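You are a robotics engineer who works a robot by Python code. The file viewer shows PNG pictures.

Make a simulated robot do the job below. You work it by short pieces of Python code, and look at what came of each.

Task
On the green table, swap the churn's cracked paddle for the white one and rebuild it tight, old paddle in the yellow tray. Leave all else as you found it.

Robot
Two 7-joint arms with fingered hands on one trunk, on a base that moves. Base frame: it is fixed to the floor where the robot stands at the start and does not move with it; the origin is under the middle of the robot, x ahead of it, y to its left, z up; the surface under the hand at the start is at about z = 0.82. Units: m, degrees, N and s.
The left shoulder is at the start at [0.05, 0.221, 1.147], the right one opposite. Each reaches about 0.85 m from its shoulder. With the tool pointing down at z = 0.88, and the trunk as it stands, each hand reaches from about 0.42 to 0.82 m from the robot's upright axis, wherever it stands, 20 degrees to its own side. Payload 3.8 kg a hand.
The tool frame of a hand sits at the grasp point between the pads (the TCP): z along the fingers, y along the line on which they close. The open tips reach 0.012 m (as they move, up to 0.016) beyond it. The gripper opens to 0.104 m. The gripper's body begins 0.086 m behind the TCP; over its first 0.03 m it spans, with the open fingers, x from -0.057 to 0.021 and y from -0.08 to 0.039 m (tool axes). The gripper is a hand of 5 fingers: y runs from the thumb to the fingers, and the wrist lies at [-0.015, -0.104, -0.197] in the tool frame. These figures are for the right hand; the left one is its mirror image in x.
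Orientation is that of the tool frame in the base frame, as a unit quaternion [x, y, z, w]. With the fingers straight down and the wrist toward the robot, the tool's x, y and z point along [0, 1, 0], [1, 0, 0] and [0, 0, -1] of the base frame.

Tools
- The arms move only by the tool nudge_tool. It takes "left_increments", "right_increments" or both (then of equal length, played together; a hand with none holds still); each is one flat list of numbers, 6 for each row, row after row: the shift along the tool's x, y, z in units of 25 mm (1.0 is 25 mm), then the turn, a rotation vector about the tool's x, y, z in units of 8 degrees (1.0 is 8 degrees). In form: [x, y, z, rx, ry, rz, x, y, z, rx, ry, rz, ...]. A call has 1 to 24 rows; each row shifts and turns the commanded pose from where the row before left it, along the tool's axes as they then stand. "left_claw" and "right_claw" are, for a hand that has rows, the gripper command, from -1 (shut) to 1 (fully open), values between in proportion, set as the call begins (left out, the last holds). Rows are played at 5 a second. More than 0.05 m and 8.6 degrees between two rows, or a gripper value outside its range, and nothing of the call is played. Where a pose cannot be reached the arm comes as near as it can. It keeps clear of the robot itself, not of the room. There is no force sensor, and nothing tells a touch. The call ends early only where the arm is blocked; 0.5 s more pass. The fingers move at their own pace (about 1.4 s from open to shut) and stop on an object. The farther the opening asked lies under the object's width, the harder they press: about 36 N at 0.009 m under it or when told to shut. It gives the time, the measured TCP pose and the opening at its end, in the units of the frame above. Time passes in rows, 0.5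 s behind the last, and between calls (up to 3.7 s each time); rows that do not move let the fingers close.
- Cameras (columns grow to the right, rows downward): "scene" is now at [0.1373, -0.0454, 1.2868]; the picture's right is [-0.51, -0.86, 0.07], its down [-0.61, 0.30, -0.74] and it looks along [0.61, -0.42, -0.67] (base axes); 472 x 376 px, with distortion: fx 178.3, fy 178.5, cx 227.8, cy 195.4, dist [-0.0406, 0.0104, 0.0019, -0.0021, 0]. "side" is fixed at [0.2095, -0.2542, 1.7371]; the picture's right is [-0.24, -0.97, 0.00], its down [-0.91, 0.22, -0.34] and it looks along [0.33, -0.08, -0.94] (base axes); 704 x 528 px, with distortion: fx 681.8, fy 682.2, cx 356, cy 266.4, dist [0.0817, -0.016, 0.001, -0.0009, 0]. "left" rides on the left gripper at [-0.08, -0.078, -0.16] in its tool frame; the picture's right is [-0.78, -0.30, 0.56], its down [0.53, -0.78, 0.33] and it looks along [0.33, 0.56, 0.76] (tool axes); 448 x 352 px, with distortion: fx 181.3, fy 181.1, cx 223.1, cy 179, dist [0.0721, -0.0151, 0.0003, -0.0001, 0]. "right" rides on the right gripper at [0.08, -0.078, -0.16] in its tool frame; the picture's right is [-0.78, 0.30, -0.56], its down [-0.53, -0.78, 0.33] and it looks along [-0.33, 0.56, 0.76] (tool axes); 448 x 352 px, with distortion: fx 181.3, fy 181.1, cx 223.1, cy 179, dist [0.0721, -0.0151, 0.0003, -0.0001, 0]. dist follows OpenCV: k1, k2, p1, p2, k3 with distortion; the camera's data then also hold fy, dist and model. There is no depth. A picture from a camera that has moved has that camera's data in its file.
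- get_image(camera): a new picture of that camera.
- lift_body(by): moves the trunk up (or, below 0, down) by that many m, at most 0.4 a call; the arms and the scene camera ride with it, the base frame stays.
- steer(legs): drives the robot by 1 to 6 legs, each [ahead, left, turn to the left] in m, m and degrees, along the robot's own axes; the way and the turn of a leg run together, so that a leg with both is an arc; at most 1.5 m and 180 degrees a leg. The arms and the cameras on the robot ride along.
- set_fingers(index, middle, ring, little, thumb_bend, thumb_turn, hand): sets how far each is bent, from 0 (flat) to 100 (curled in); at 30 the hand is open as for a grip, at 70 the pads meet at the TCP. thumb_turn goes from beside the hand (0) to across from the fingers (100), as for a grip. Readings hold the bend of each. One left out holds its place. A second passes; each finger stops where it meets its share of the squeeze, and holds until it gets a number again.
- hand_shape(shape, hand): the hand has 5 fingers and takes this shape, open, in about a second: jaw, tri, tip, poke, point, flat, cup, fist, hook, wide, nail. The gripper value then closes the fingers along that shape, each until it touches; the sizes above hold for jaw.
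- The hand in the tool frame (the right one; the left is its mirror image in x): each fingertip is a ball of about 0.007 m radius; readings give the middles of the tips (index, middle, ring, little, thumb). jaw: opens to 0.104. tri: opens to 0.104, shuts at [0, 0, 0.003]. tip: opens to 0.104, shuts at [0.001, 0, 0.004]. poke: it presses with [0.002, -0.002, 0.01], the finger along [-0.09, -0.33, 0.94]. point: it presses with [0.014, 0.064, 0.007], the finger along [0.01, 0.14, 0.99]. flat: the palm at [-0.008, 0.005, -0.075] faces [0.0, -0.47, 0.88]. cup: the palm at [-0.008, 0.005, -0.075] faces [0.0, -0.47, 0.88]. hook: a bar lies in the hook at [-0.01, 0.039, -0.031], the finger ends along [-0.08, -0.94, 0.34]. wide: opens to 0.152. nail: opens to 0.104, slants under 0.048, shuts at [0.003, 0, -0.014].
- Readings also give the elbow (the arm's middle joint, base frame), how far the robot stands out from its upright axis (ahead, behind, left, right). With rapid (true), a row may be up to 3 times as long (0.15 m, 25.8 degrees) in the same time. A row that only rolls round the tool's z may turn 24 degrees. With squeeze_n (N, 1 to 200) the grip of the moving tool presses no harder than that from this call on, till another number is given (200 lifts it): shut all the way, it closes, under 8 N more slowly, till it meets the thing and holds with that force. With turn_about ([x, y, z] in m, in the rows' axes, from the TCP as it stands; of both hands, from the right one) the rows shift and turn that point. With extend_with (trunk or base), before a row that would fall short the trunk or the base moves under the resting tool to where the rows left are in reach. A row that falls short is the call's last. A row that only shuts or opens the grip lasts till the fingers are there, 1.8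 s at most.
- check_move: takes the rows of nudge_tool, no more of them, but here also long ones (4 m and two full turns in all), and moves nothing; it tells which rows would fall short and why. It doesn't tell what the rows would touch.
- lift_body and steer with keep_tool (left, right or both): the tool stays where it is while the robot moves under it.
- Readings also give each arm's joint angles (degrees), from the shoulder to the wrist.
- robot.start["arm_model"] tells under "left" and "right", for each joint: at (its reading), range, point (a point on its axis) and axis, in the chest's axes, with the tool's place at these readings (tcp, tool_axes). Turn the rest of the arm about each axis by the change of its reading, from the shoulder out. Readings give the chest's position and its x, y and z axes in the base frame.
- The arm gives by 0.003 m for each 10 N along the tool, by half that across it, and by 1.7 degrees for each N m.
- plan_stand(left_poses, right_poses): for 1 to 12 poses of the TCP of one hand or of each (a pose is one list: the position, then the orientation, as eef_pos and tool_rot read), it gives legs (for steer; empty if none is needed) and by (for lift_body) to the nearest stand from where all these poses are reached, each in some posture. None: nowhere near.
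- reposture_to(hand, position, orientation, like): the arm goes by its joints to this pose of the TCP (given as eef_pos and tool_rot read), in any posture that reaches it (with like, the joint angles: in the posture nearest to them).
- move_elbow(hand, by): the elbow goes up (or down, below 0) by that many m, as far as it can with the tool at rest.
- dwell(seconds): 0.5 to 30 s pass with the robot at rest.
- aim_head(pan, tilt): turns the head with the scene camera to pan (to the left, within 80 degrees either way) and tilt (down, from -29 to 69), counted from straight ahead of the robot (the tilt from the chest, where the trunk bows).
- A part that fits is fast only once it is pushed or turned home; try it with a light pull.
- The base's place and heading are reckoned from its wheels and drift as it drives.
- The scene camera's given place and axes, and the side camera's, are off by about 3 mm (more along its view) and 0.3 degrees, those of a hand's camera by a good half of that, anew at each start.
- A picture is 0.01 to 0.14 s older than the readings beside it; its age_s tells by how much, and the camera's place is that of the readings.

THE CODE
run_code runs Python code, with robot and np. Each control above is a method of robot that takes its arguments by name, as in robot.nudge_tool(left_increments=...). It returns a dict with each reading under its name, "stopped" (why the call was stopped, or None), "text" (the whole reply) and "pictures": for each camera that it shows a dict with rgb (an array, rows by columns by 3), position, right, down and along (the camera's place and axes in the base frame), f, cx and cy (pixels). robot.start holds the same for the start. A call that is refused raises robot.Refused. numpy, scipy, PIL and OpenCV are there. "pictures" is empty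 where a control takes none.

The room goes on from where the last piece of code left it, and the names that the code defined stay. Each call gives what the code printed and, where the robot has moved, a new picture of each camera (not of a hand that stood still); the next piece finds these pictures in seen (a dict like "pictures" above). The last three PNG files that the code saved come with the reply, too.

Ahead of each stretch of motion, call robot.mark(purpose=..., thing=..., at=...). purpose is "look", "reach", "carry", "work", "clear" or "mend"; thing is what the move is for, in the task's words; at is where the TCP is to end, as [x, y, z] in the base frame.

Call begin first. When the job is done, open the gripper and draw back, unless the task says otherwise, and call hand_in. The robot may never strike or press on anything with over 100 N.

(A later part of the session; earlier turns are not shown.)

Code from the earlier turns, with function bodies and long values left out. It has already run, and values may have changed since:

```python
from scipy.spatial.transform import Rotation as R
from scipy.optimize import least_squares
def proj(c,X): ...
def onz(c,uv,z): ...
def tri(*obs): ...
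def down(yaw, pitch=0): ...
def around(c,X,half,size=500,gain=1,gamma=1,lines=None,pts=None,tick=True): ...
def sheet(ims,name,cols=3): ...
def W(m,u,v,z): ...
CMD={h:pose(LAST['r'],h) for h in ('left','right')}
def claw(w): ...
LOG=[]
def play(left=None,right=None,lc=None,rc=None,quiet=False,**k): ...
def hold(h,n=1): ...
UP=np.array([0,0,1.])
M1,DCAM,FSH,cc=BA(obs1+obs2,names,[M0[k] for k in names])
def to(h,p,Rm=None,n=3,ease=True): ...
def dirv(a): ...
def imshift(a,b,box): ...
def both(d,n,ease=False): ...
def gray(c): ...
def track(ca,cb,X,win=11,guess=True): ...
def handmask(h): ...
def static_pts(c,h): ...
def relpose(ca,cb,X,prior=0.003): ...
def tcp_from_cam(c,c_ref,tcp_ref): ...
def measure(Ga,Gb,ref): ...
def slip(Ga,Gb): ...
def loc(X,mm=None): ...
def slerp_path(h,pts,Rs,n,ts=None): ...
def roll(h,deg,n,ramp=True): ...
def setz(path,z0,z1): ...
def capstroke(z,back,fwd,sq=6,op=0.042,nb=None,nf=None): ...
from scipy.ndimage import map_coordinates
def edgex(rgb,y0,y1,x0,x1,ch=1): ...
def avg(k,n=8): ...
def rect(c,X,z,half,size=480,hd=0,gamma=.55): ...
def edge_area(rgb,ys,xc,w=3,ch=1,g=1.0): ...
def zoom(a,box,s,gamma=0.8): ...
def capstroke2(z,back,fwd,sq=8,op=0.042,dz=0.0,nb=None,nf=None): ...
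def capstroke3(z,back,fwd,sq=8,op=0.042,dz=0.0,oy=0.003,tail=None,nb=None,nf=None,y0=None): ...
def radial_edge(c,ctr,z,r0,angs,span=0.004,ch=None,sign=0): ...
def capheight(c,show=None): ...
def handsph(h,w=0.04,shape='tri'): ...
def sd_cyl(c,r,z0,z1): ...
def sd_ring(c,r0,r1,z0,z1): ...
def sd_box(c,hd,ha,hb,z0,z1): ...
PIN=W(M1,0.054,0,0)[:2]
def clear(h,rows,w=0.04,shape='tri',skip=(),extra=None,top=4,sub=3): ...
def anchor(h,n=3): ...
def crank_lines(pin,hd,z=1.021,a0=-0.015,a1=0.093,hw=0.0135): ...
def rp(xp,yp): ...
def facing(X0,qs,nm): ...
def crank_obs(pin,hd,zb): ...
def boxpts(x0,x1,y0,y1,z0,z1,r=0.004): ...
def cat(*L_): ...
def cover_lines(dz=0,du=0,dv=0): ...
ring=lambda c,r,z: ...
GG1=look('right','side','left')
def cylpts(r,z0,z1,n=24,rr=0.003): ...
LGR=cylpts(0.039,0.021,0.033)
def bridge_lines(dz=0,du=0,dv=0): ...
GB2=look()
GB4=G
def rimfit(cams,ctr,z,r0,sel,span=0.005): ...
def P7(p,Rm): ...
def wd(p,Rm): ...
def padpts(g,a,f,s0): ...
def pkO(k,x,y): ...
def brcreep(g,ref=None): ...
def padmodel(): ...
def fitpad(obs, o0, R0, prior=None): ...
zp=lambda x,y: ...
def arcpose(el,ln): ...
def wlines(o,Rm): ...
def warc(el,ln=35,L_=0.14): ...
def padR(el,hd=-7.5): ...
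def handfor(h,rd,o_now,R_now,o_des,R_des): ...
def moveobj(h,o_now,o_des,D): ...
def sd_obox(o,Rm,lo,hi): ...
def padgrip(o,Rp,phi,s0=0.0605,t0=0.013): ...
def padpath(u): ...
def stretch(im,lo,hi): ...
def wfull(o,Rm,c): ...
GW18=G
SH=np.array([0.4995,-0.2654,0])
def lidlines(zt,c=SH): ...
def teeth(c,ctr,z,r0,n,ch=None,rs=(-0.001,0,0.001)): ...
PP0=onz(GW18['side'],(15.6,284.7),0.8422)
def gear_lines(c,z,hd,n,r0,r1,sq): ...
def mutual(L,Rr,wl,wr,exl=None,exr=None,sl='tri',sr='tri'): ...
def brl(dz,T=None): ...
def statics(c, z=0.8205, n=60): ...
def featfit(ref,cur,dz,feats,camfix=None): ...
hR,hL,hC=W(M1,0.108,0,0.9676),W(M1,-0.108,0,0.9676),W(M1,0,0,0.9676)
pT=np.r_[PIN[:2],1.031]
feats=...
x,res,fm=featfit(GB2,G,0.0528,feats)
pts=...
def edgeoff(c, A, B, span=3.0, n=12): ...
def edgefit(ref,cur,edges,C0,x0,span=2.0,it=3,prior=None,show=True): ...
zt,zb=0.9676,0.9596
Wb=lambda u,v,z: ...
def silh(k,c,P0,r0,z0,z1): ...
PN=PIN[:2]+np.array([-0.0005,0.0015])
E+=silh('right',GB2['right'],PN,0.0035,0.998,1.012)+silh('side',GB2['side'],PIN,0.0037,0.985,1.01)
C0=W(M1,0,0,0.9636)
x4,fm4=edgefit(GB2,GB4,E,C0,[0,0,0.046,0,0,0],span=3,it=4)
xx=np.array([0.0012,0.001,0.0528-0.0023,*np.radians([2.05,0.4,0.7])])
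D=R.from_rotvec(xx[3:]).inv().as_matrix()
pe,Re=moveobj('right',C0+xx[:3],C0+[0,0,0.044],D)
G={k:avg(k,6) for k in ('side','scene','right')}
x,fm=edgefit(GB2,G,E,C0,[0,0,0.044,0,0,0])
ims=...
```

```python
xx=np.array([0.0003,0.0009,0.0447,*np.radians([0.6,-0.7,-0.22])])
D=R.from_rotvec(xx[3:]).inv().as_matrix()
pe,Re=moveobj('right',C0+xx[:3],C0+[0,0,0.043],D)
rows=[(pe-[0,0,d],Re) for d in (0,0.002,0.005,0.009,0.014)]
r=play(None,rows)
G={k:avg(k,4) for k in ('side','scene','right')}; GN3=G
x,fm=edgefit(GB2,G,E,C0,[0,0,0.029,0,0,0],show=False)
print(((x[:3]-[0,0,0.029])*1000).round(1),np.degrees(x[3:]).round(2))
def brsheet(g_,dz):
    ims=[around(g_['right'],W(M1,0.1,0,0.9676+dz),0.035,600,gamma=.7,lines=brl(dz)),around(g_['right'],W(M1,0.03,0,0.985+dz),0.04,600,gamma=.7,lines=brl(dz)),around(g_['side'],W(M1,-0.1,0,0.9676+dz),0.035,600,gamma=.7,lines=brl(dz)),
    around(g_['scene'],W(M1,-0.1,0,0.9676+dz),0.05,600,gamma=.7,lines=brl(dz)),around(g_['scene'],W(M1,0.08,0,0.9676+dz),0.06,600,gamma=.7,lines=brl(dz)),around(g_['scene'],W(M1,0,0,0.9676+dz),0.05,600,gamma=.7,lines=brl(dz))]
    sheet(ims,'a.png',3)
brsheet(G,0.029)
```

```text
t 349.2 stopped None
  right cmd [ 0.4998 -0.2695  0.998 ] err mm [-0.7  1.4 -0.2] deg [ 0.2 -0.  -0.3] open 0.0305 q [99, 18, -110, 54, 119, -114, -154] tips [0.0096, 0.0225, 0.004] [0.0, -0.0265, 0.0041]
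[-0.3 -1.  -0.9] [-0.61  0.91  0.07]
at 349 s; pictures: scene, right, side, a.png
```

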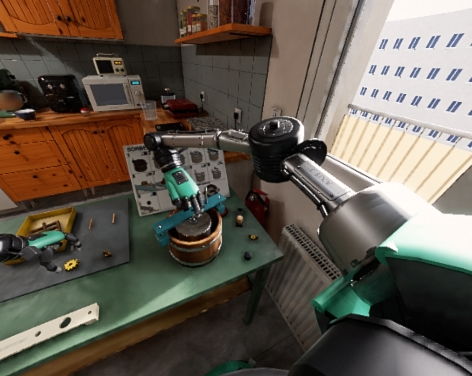

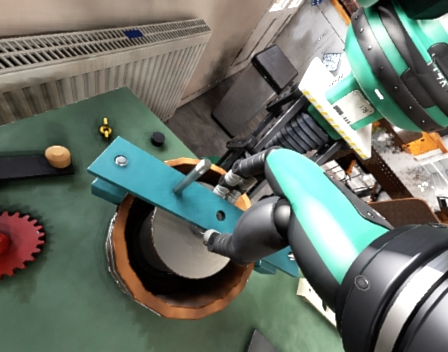

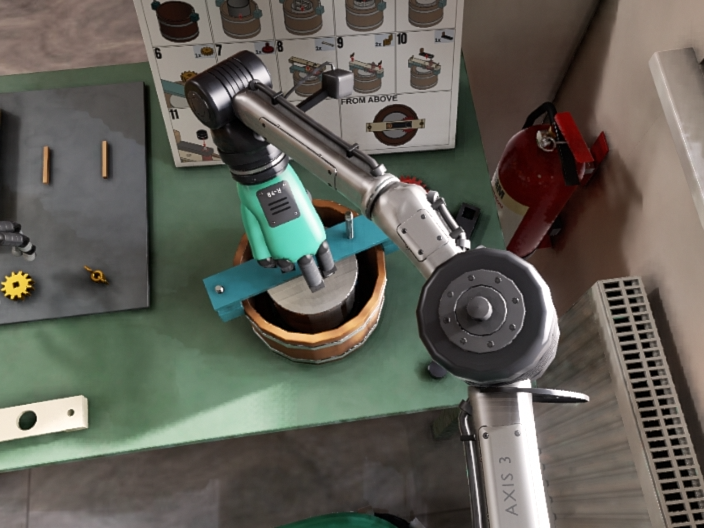

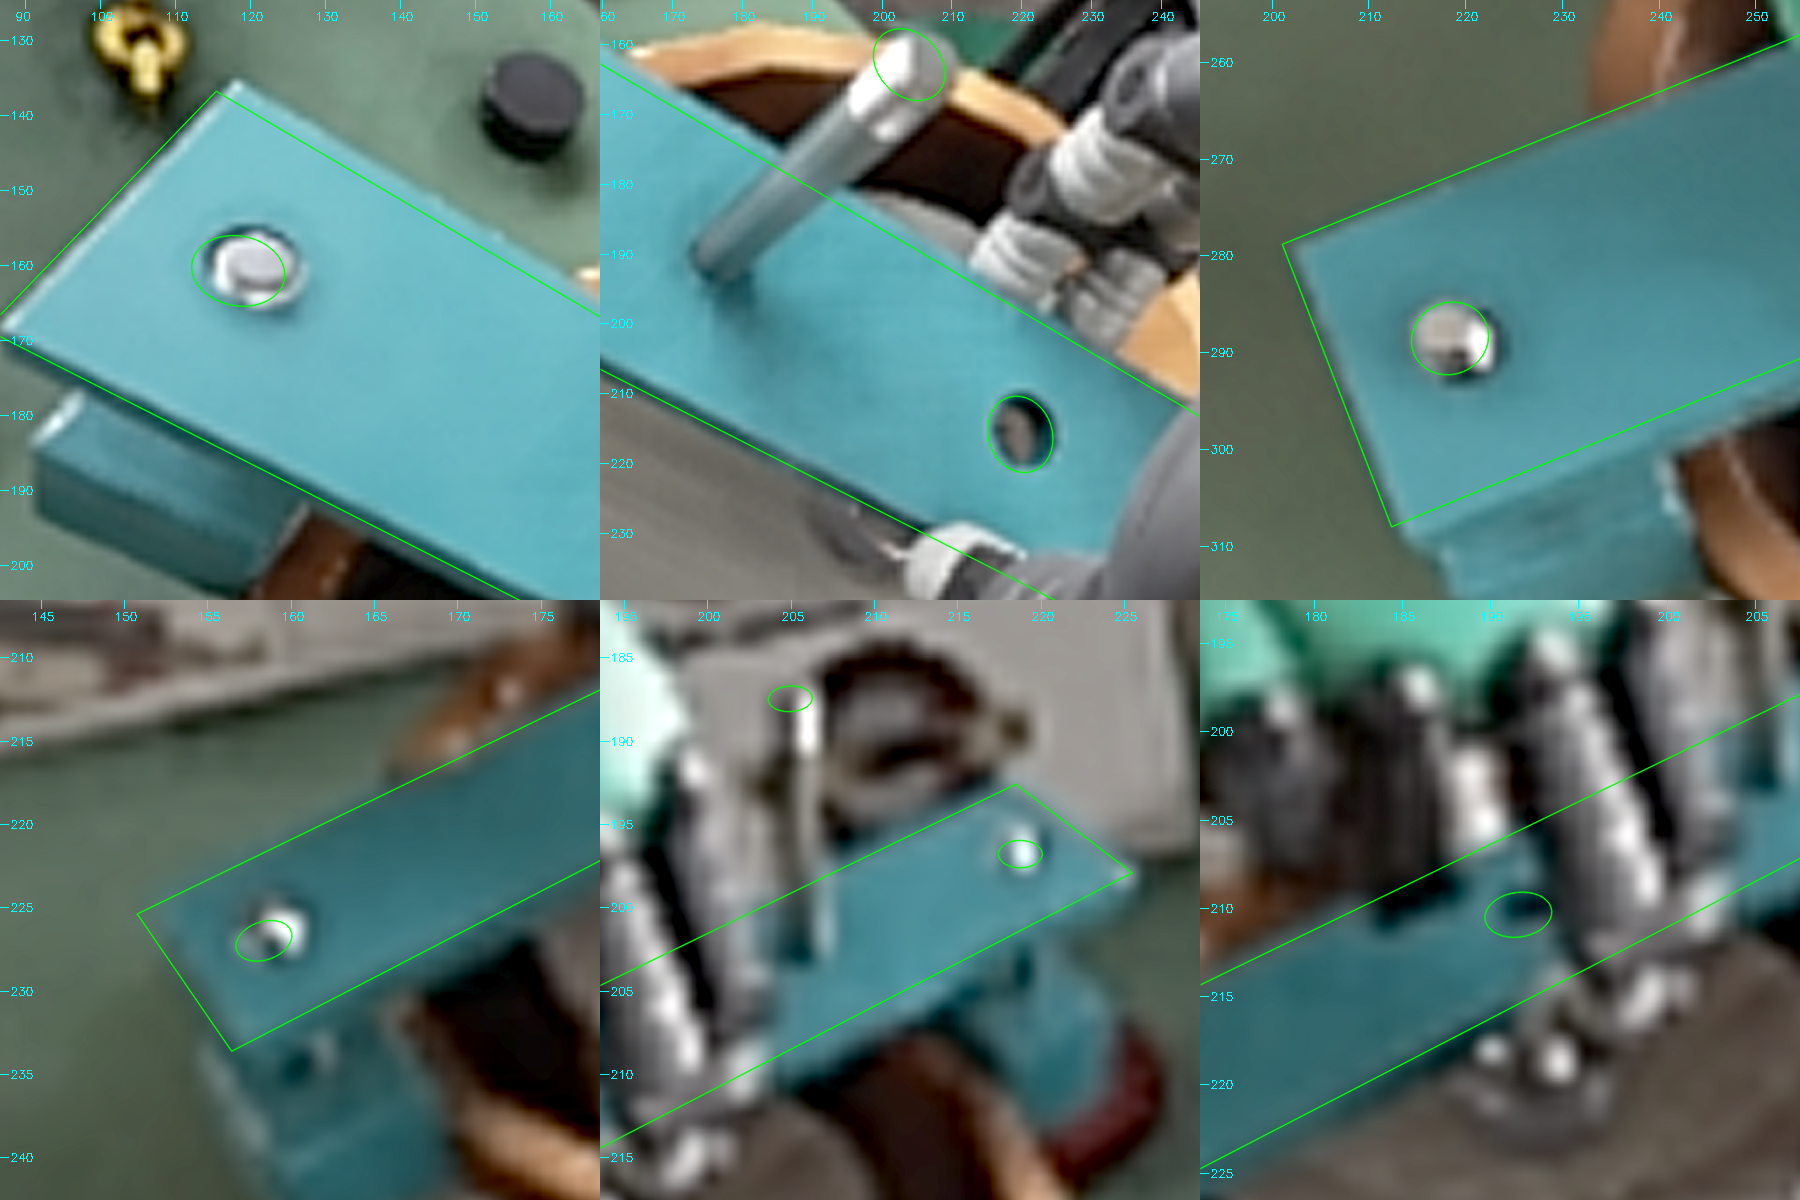

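```python
p0,R0=CMD['right']; R0=R.from_rotvec(np.radians([0.3,-0.4,0])).as_matrix()@R0; p0=p0+[-0.0004,0.0007,0]
rows=[(p0-[0,0,d],R0) for d in (0.002,0.005,0.009,0.014)]
r=play(None,rows)
G={k:avg(k,4) for k in ('side','scene','right')}; GN4=G
x,fm=edgefit(GB2,G,E,C0,[0,0,0.0145,0,0,0],show=False)
print(((x[:3]-[0,0,0.0145])*1000).round(1),np.degrees(x[3:]).round(2))
brsheet(G,0.0145)
```

```text
t 350.6 stopped None
  right cmd [ 0.4994 -0.2688  0.984 ] err mm [0.  1.6 0.2] deg [ 0.1 -0.3 -0.4] open 0.031 q [99, 18, -112, 54, 120, -112, -154] tips [0.0081, 0.0222, 0.0036] [0.0003, -0.0268, 0.0032]
[-0.1  0.2  1.4] [ 1.97 -1.85 -0.11]
at 351 s; pictures: scene, right, side, a.png
```

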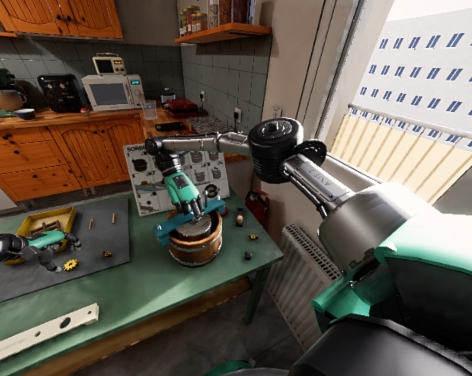

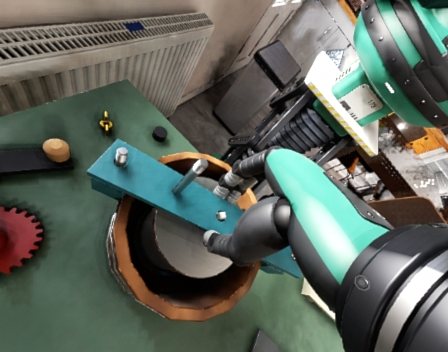

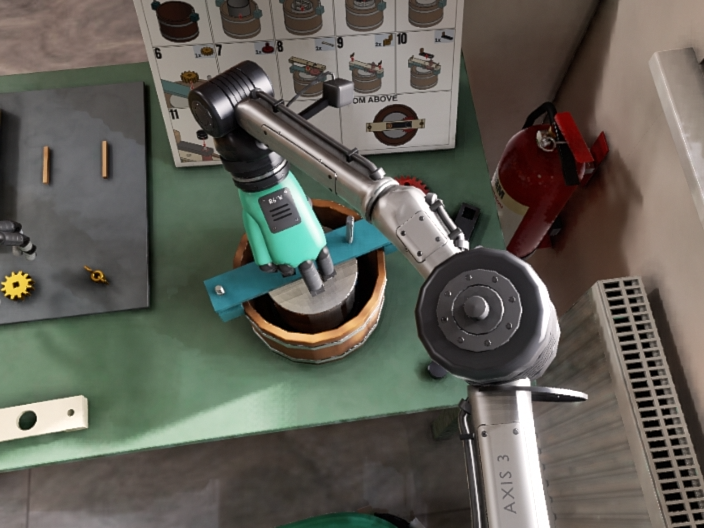

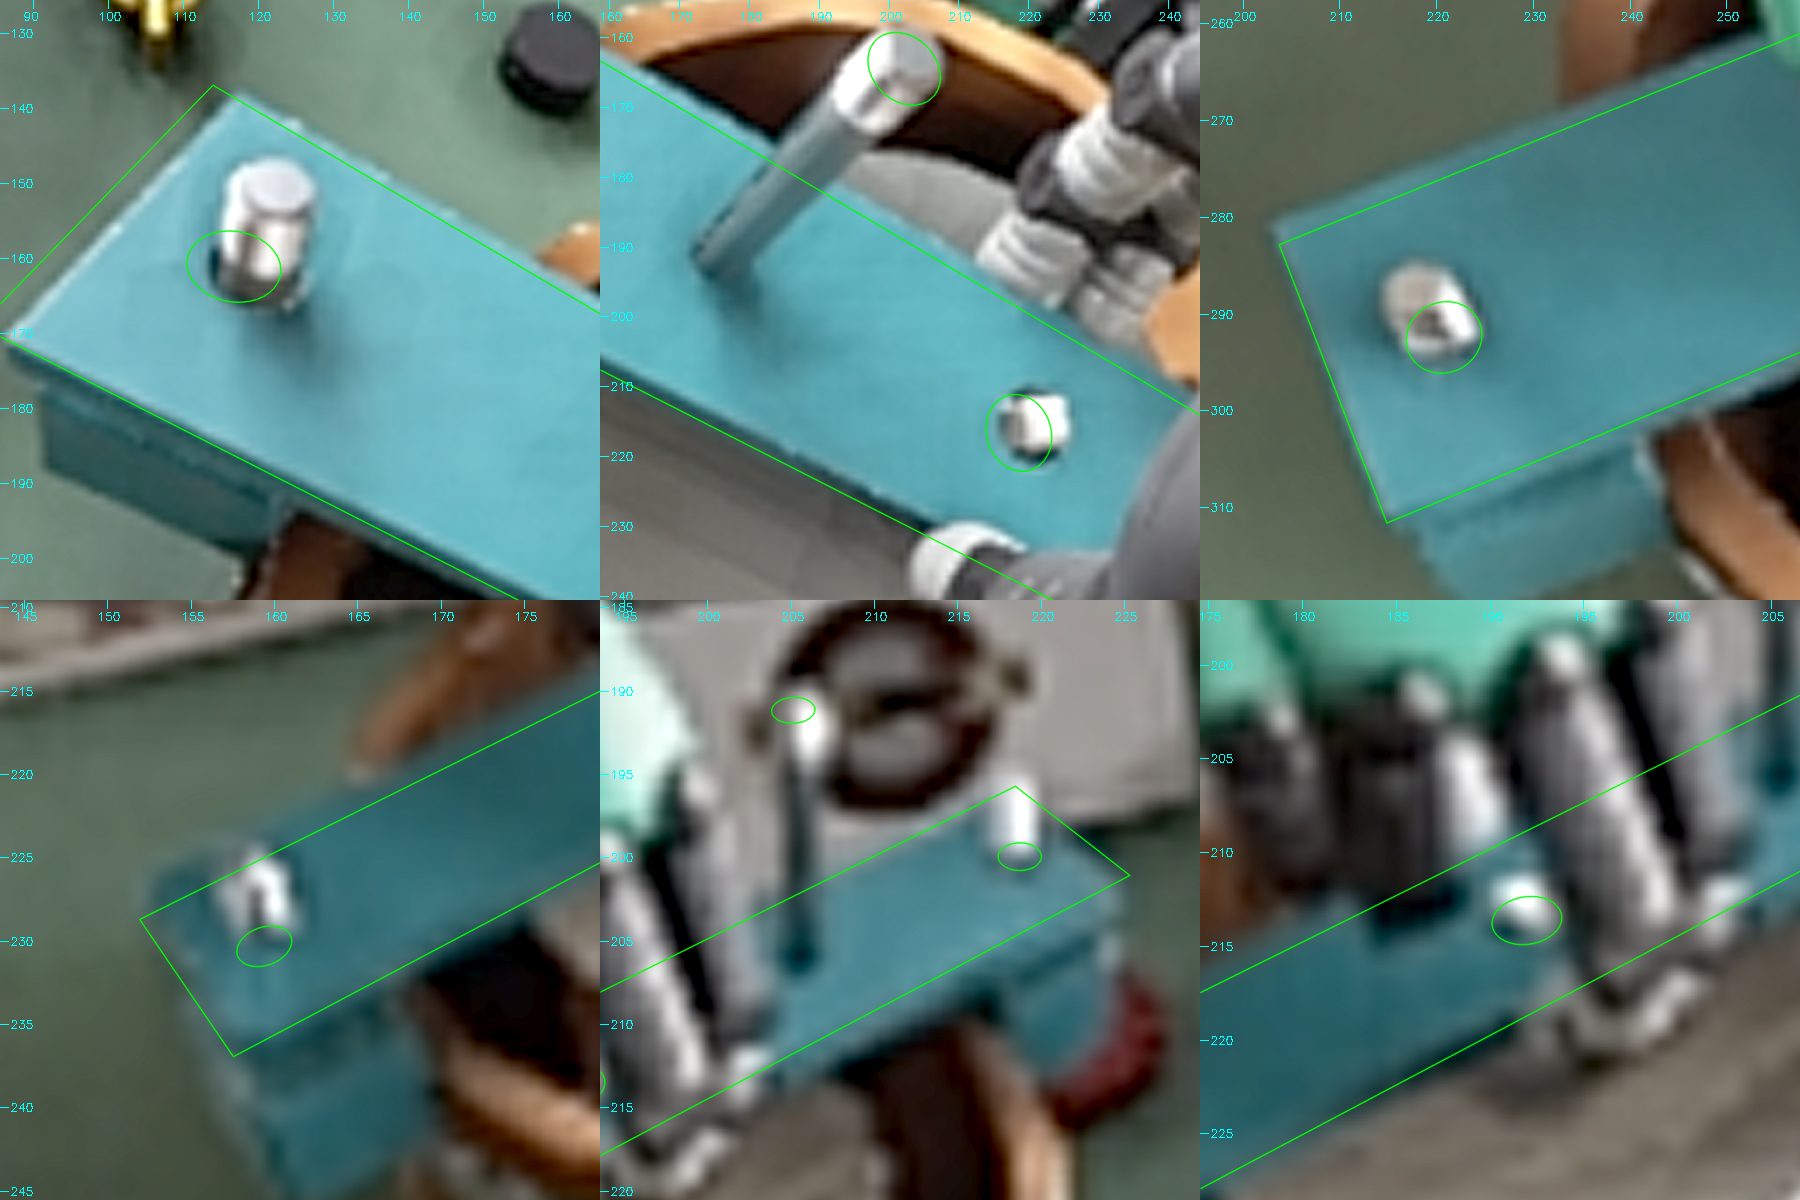

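```python
p0,R0=CMD['right']; R1_=R.from_rotvec(np.radians([-0.7,0.5,0])).as_matrix()@R0
rows=[(p0-[0,0,d],R1_) for d in (0.002,0.005,0.009,0.013,0.0165)]
r=play(None,rows)
G={k:avg(k,4) for k in ('side','scene','right')}; GN5=G
x,fm=edgefit(GB2,G,E,C0,[0,0,0.0,0,0,0],show=False)
print(((x[:3])*1000).round(1),np.degrees(x[3:]).round(2))
brsheet(G,0.0)
```

```text
t 351.9 stopped None
  right cmd [ 0.4994 -0.2688  0.9675] err mm [0.1 2.1 0.8] deg [-0.1 -0.3 -0.3] open 0.031 q [97, 17, -112, 52, 118, -112, -155] tips [0.0081, 0.0222, 0.0036] [0.0003, -0.0268, 0.0032]
[-0.3 -0.5  0.9] [ 0.32 -0.22 -0.12]
at 352 s; pictures: scene, right, side, a.png
```

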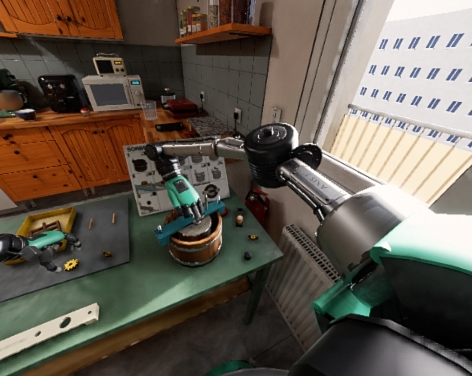

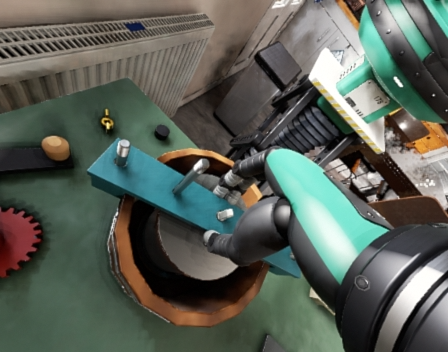

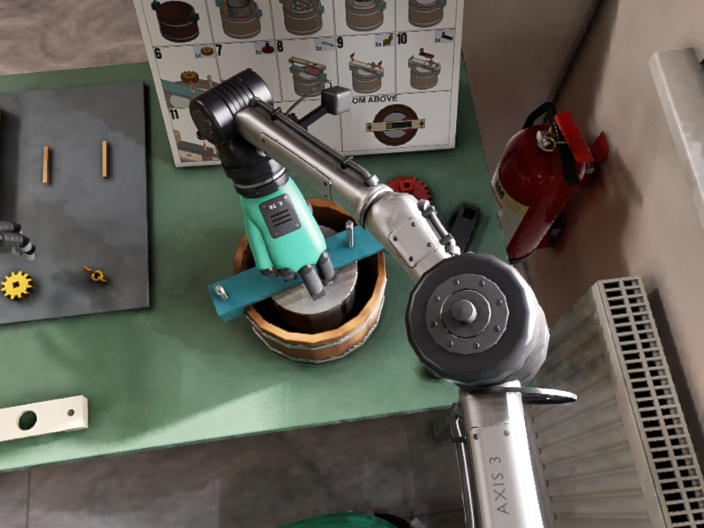

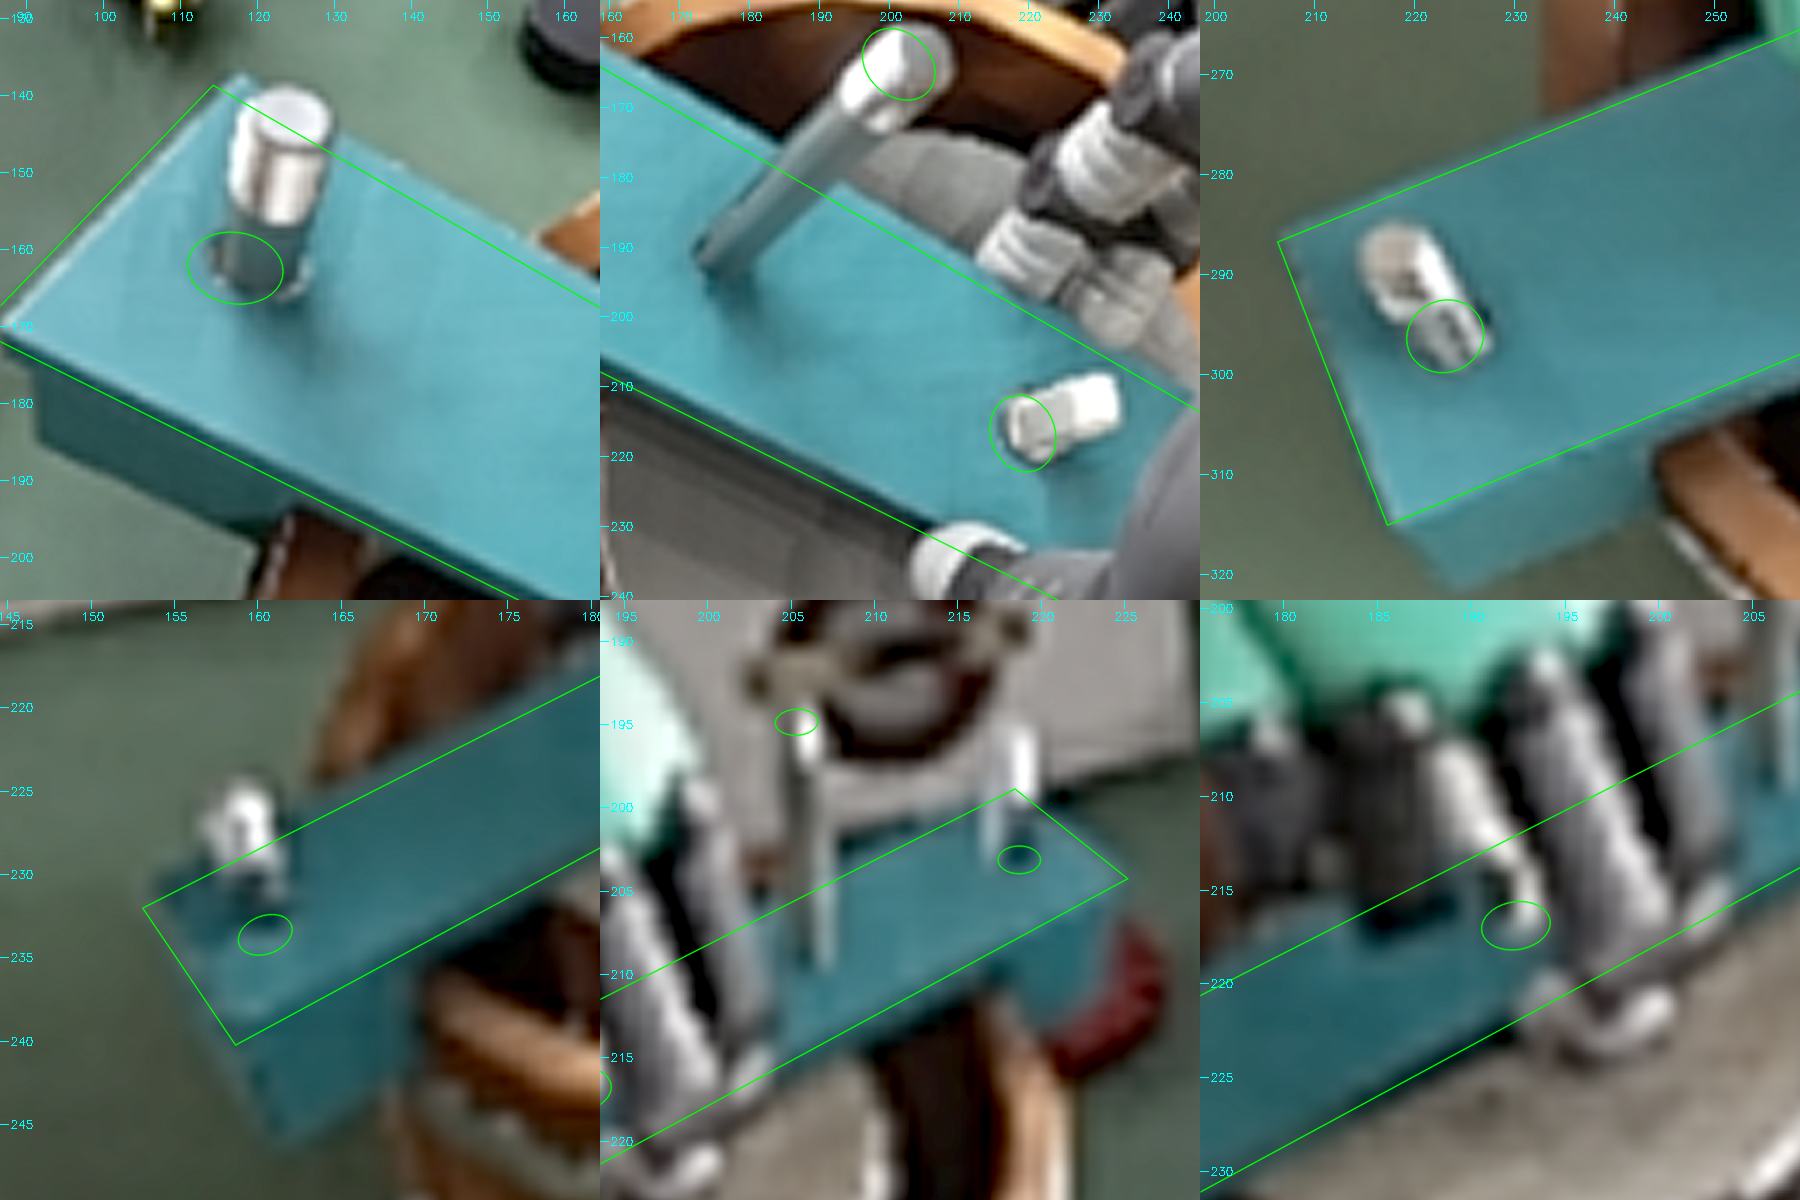

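```python
cl=avg('left',6)
GP=np.array([0.616,-0.427,0.0])
print(LGR[0].min(0),LGR[0].max(0))
ims=[around(cl,PP0,0.035,620,gamma=.7,lines=gear_lines(PP0,0.8422,9.4,12,0.016,0.021,0.008))]
ims+=[rect(GW18['side'],GP,0.8330,0.05,620,gamma=.6),rect(GW18['side'],GP,0.872,0.02,620,gamma=.5)]
ims+=[around(GW18['side'],GP+[0,0,0.85],0.05,620,gamma=.5),around(GN5['right'],GP+[0,0,0.85],0.06,620,gamma=.6),around(GG1['right'],np.r_[PIN[:2],0.99],0.06,620,gamma=.6)]
sheet(ims,'a.png',3)
for l in LOG:
    if l[1]=='right' and 215<l[0]<233: print(l[0],l[2][0].round(4),l[3].round(1),l[4].round(1))
```

```text
[-0.036 -0.036  0.024] [0.036 0.036 0.03 ]
217.2 [ 0.5225 -0.3936  1.065 ] [-0.6  0.1  0.3] [-0.2 -0.4 -0.4]
219.1 [ 0.5105 -0.3186  1.002 ] [ 1.1  1.  -0.5] [-0.3 -0.4 -0.3]
220.8 [ 0.5105 -0.3186  1.002 ] [ 0.5  0.5 -1. ] [-0.1 -0.3 -0.3]
222.3 [ 0.5105 -0.3186  1.018 ] [0.9 0.3 0.1] [-0.1 -0.2 -0.3]
226.8 [ 0.615  -0.428   0.8615] [1.  0.3 1.8] [ 0.  -0.3 -0.2]
227.9 [ 0.615  -0.428   0.8523] [0.4 1.2 2.3] [ 0.  -0.3 -0.2]
228.5 [ 0.615  -0.428   0.8513] [0.4 1.1 3.1] [-0.1 -0.2 -0. ]
230.6 [ 0.615  -0.428   0.8513] [1.1 1.5 2. ] [-0.1 -0.2 -0. ]
232.6 [ 0.615  -0.428   0.9063] [-0.1  2.6  0.8] [-0.1 -0.2 -0. ]
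at 352 s; pictures: a.png
```

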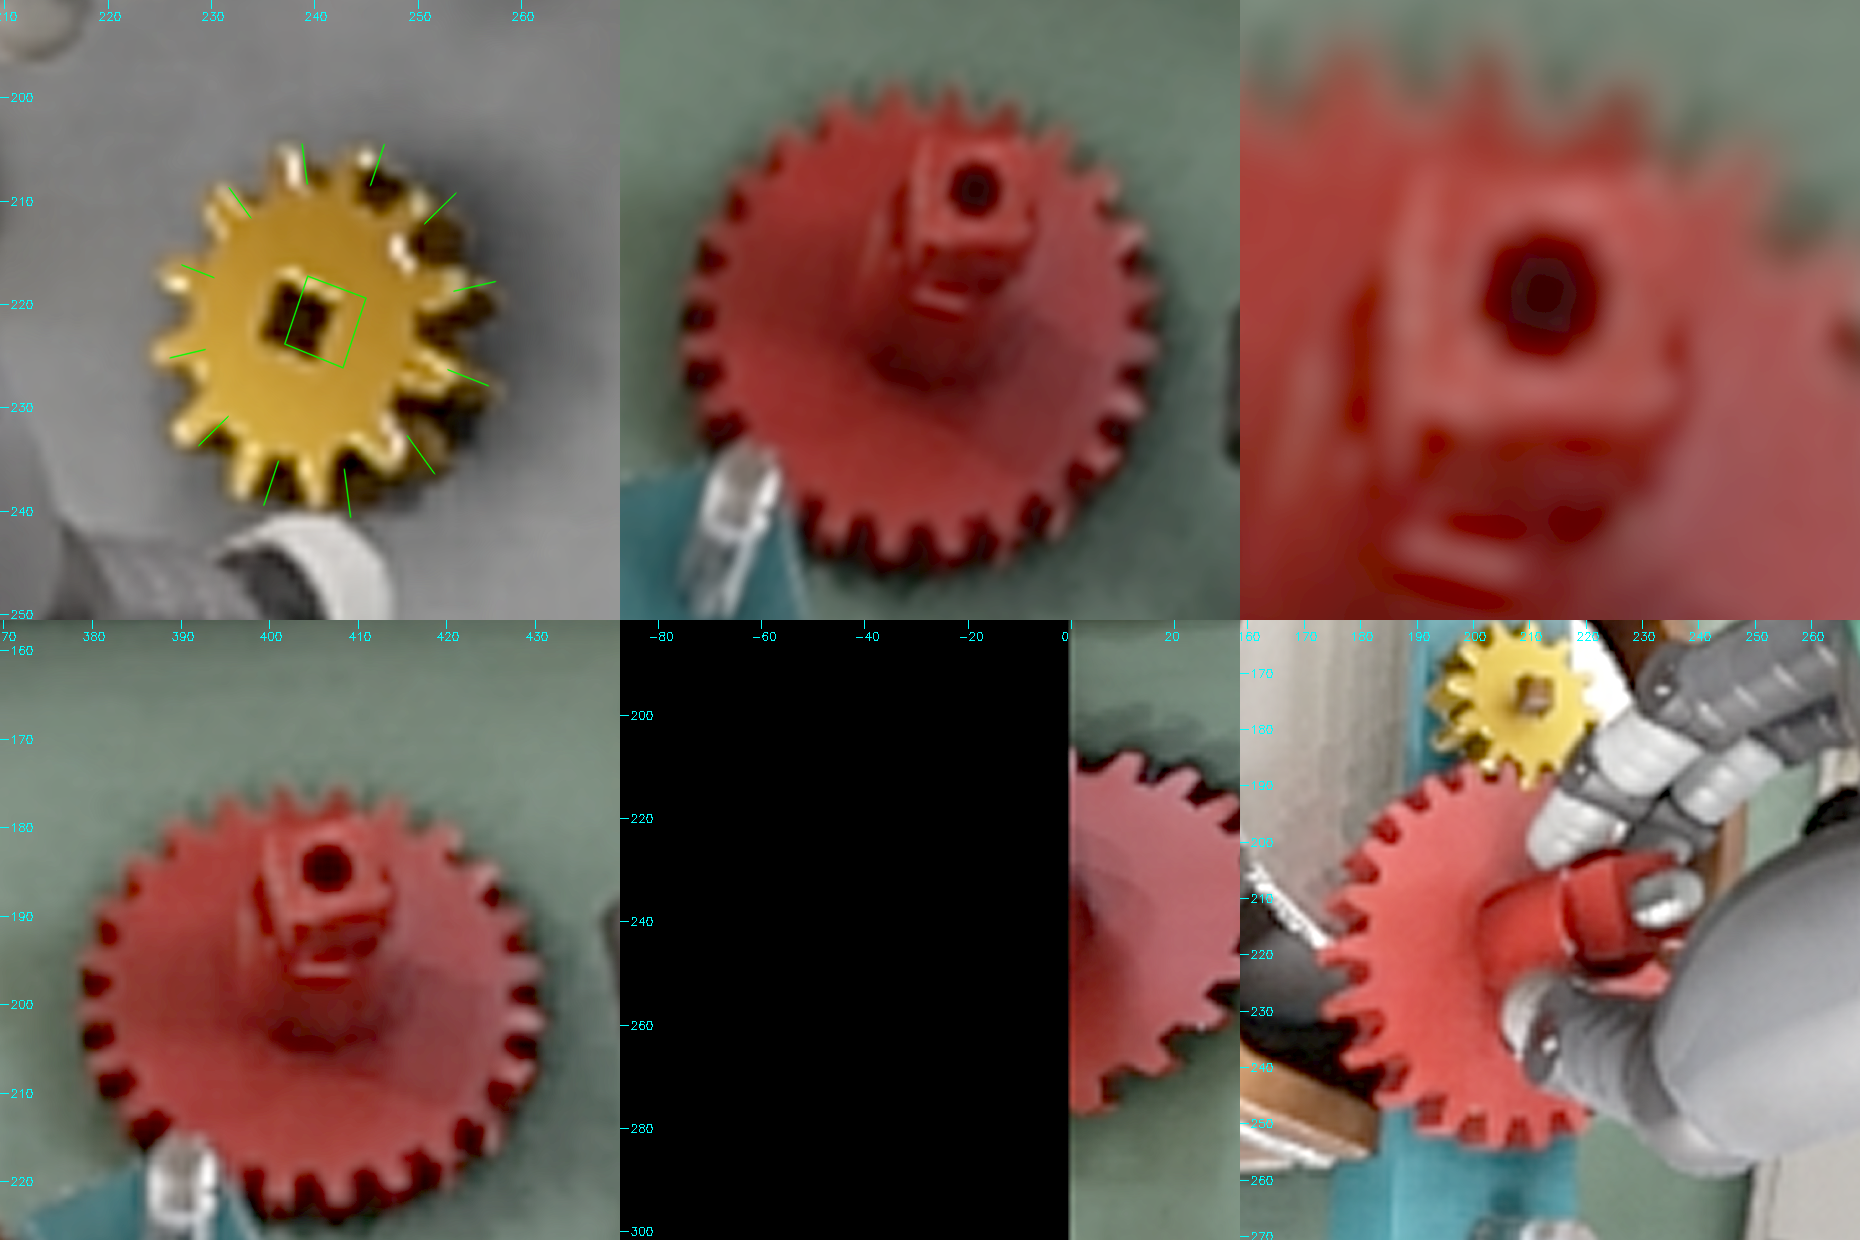

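```python
PP1=onz(cl,(238.7,221.4),0.8422); print('pinion',PP1,tri((cl,(238.7,221.4)),(GW18['side'],(15.6,284.7))),teeth(cl,PP1,0.8422,0.0185,12))
redch=lambda im:np.clip(im[...,0]-im[...,1],0,None)
cs=GW18['side']
print('gear top hole',onz(cs,(406.5,184.6),0.872))
best=[]
for dx in np.arange(-0.004,0.0041,0.0005):
    for dy in np.arange(-0.004,0.0041,0.0005):
        c_=GP+[dx,dy,0]; a=np.arange(0,360,3.0); uv=proj(cs,np.r_[c_[:2],0.833]+0.0368*np.array([dirv(x) for x in a])); v=map_coordinates(redch(cs['rgb'].astype(float)),[uv[:,1],uv[:,0]],order=1)
        ph,am=teeth(cs,c_,0.833,0.0368,24,redch,rs=(0,)); best.append((am*v.sum(),dx,dy,ph))
best.sort(reverse=True); print(np.round(best[:4],4))
GC=GP+[best[0][1],best[0][2],0]
sheet([around(cs,GC+[0,0,0.84],0.05,900,gamma=.5,lines=gear_lines(GC,0.833,best[0][3],24,0.034,0.039,0.0001)+gear_lines(GC,0.872,best[0][3]-7.5,1,0,0.0001,0.017))],'a.png',1)
```

```text
pinion [0.61228254 0.12532658 0.8422    ] (array([0.6112, 0.1249, 0.8419]), array([ 1. ,  0.1, -0.6, -1. ])) (np.float64(8.898000964788972), np.float64(0.2993128053049506))
gear top hole [ 0.6169262  -0.42659331  0.872     ]
[[ 8.548455e+02 -1.500000e-03  1.500000e-03  7.288700e+00]
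 [ 8.506937e+02 -1.500000e-03  1.000000e-03  7.275400e+00]
 [ 8.481194e+02 -2.000000e-03  1.500000e-03  7.305100e+00]
 [ 8.368336e+02 -2.000000e-03  1.000000e-03  7.298800e+00]]
at 352 s; pictures: a.png
```

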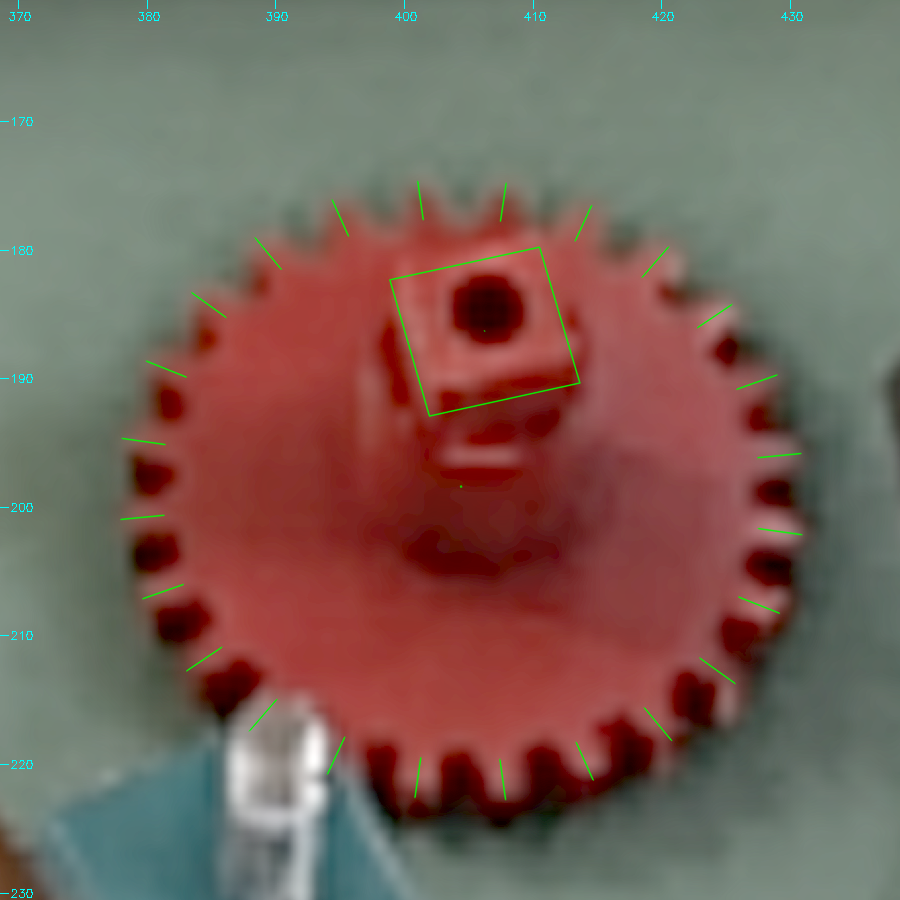

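```python
PP=np.array([0.612,0.1252,0.8422]); YP=9.1+15+180-210-30+180-180
YP=-35.9; RP=down(YP)
tl=np.r_[PP[:2],0.8425]+0.0015*dirv(YP)-np.array([0.0006,0.0006,0])
p0,R0=CMD['right']
robot.mark(purpose='reach',thing='pinion',at=tl.round(4).tolist())
r=play(to('left',tl,RP,4),[(p0-[0,0,d],R0) for d in (0.001,0.002)])
r=play(hold('left'),hold('right'),lc=-1,rc=claw(0.056),squeeze_n=10)
r=play(hold('left'))
print(r['left_fingertips'],r['right_fingertips'])
G={k:avg(k,4) for k in ('side','scene','left','right')}; GN6=G
x,fm=edgefit(GB2,G,E,C0,[0,0,0.0,0,0,0],show=False); print(((x[:3])*1000).round(1),np.degrees(x[3:]).round(2))
brsheet(G,0.0)
sheet([around(G['left'],PP,0.04,800,gamma=.7,lines=gear_lines(PP,0.8422,9.1,12,0.016,0.021,0.008)),around(G['right'],SH+[0,0,0.978],0.02,800,gamma=.9)],'b.png',2)
```

```text
t 353.2 stopped None
  left cmd [0.6126 0.1237 0.8425] err mm [ 1.5 -0.7  0.6] deg [-0.2 -0.2  0.2] open 0.0579 q [47, 34, -43, 67, 64, -54, -23] tips [-0.0086, 0.0356, 0.0036] [-0.0004, -0.037, 0.0036]
  right cmd [ 0.4994 -0.2688  0.9655] err mm [-0.1  2.3  2.4] deg [-0.1 -0.3 -0.3] open 0.0312 q [97, 17, -112, 52, 118, -111, -154] tips [0.0097, 0.0225, 0.0037] [0.0003, -0.0268, 0.0032]
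t 355.7 stopped None
  left cmd [0.6126 0.1237 0.8425] err mm [ 1.3 -0.4  2.2] deg [-0.  -0.2  0.2] open 0.0274 q [48, 34, -43, 67, 64, -54, -23] tips [-0.0078, 0.0177, 0.004] [0.0007, -0.0242, 0.003]
  right cmd [ 0.4994 -0.2688  0.9655] err mm [-0.2  1.  -1. ] deg [-0.1 -0.3 -0.3] open 0.056 q [96, 16, -112, 52, 118, -111, -155] tips [0.0094, 0.0348, 0.0032] [0.0, -0.0361, 0.0027]
t 356.1 stopped None
  left cmd [0.6126 0.1237 0.8425] err mm [ 1.3 -0.4  2.4] deg [-0.2 -0.2  0.2] open 0.0264 q [48, 34, -43, 67, 64, -54, -23] tips [-0.0078, 0.0177, 0.004] [0.0007, -0.0242, 0.003]
[[-0.0078, 0.0177, 0.004], [0.0088, 0.019, 0.0045], [0.0254, -0.0068, -0.0646], [0.0362, -0.0066, -0.0702], [0.0007, -0.0242, 0.003]] [[0.0094, 0.0348, 0.0032], [-0.0091, 0.035, 0.0043], [-0.0247, -0.0062, -0.0552], [-0.036, -0.0094, -0.0615], [0.0, -0.0361, 0.0027]]
[ 0.5 -1.  -0.7] [-0.28 -0.17 -0.13]
at 356 s; pictures: scene, right, left, side, a.png, b.png
```

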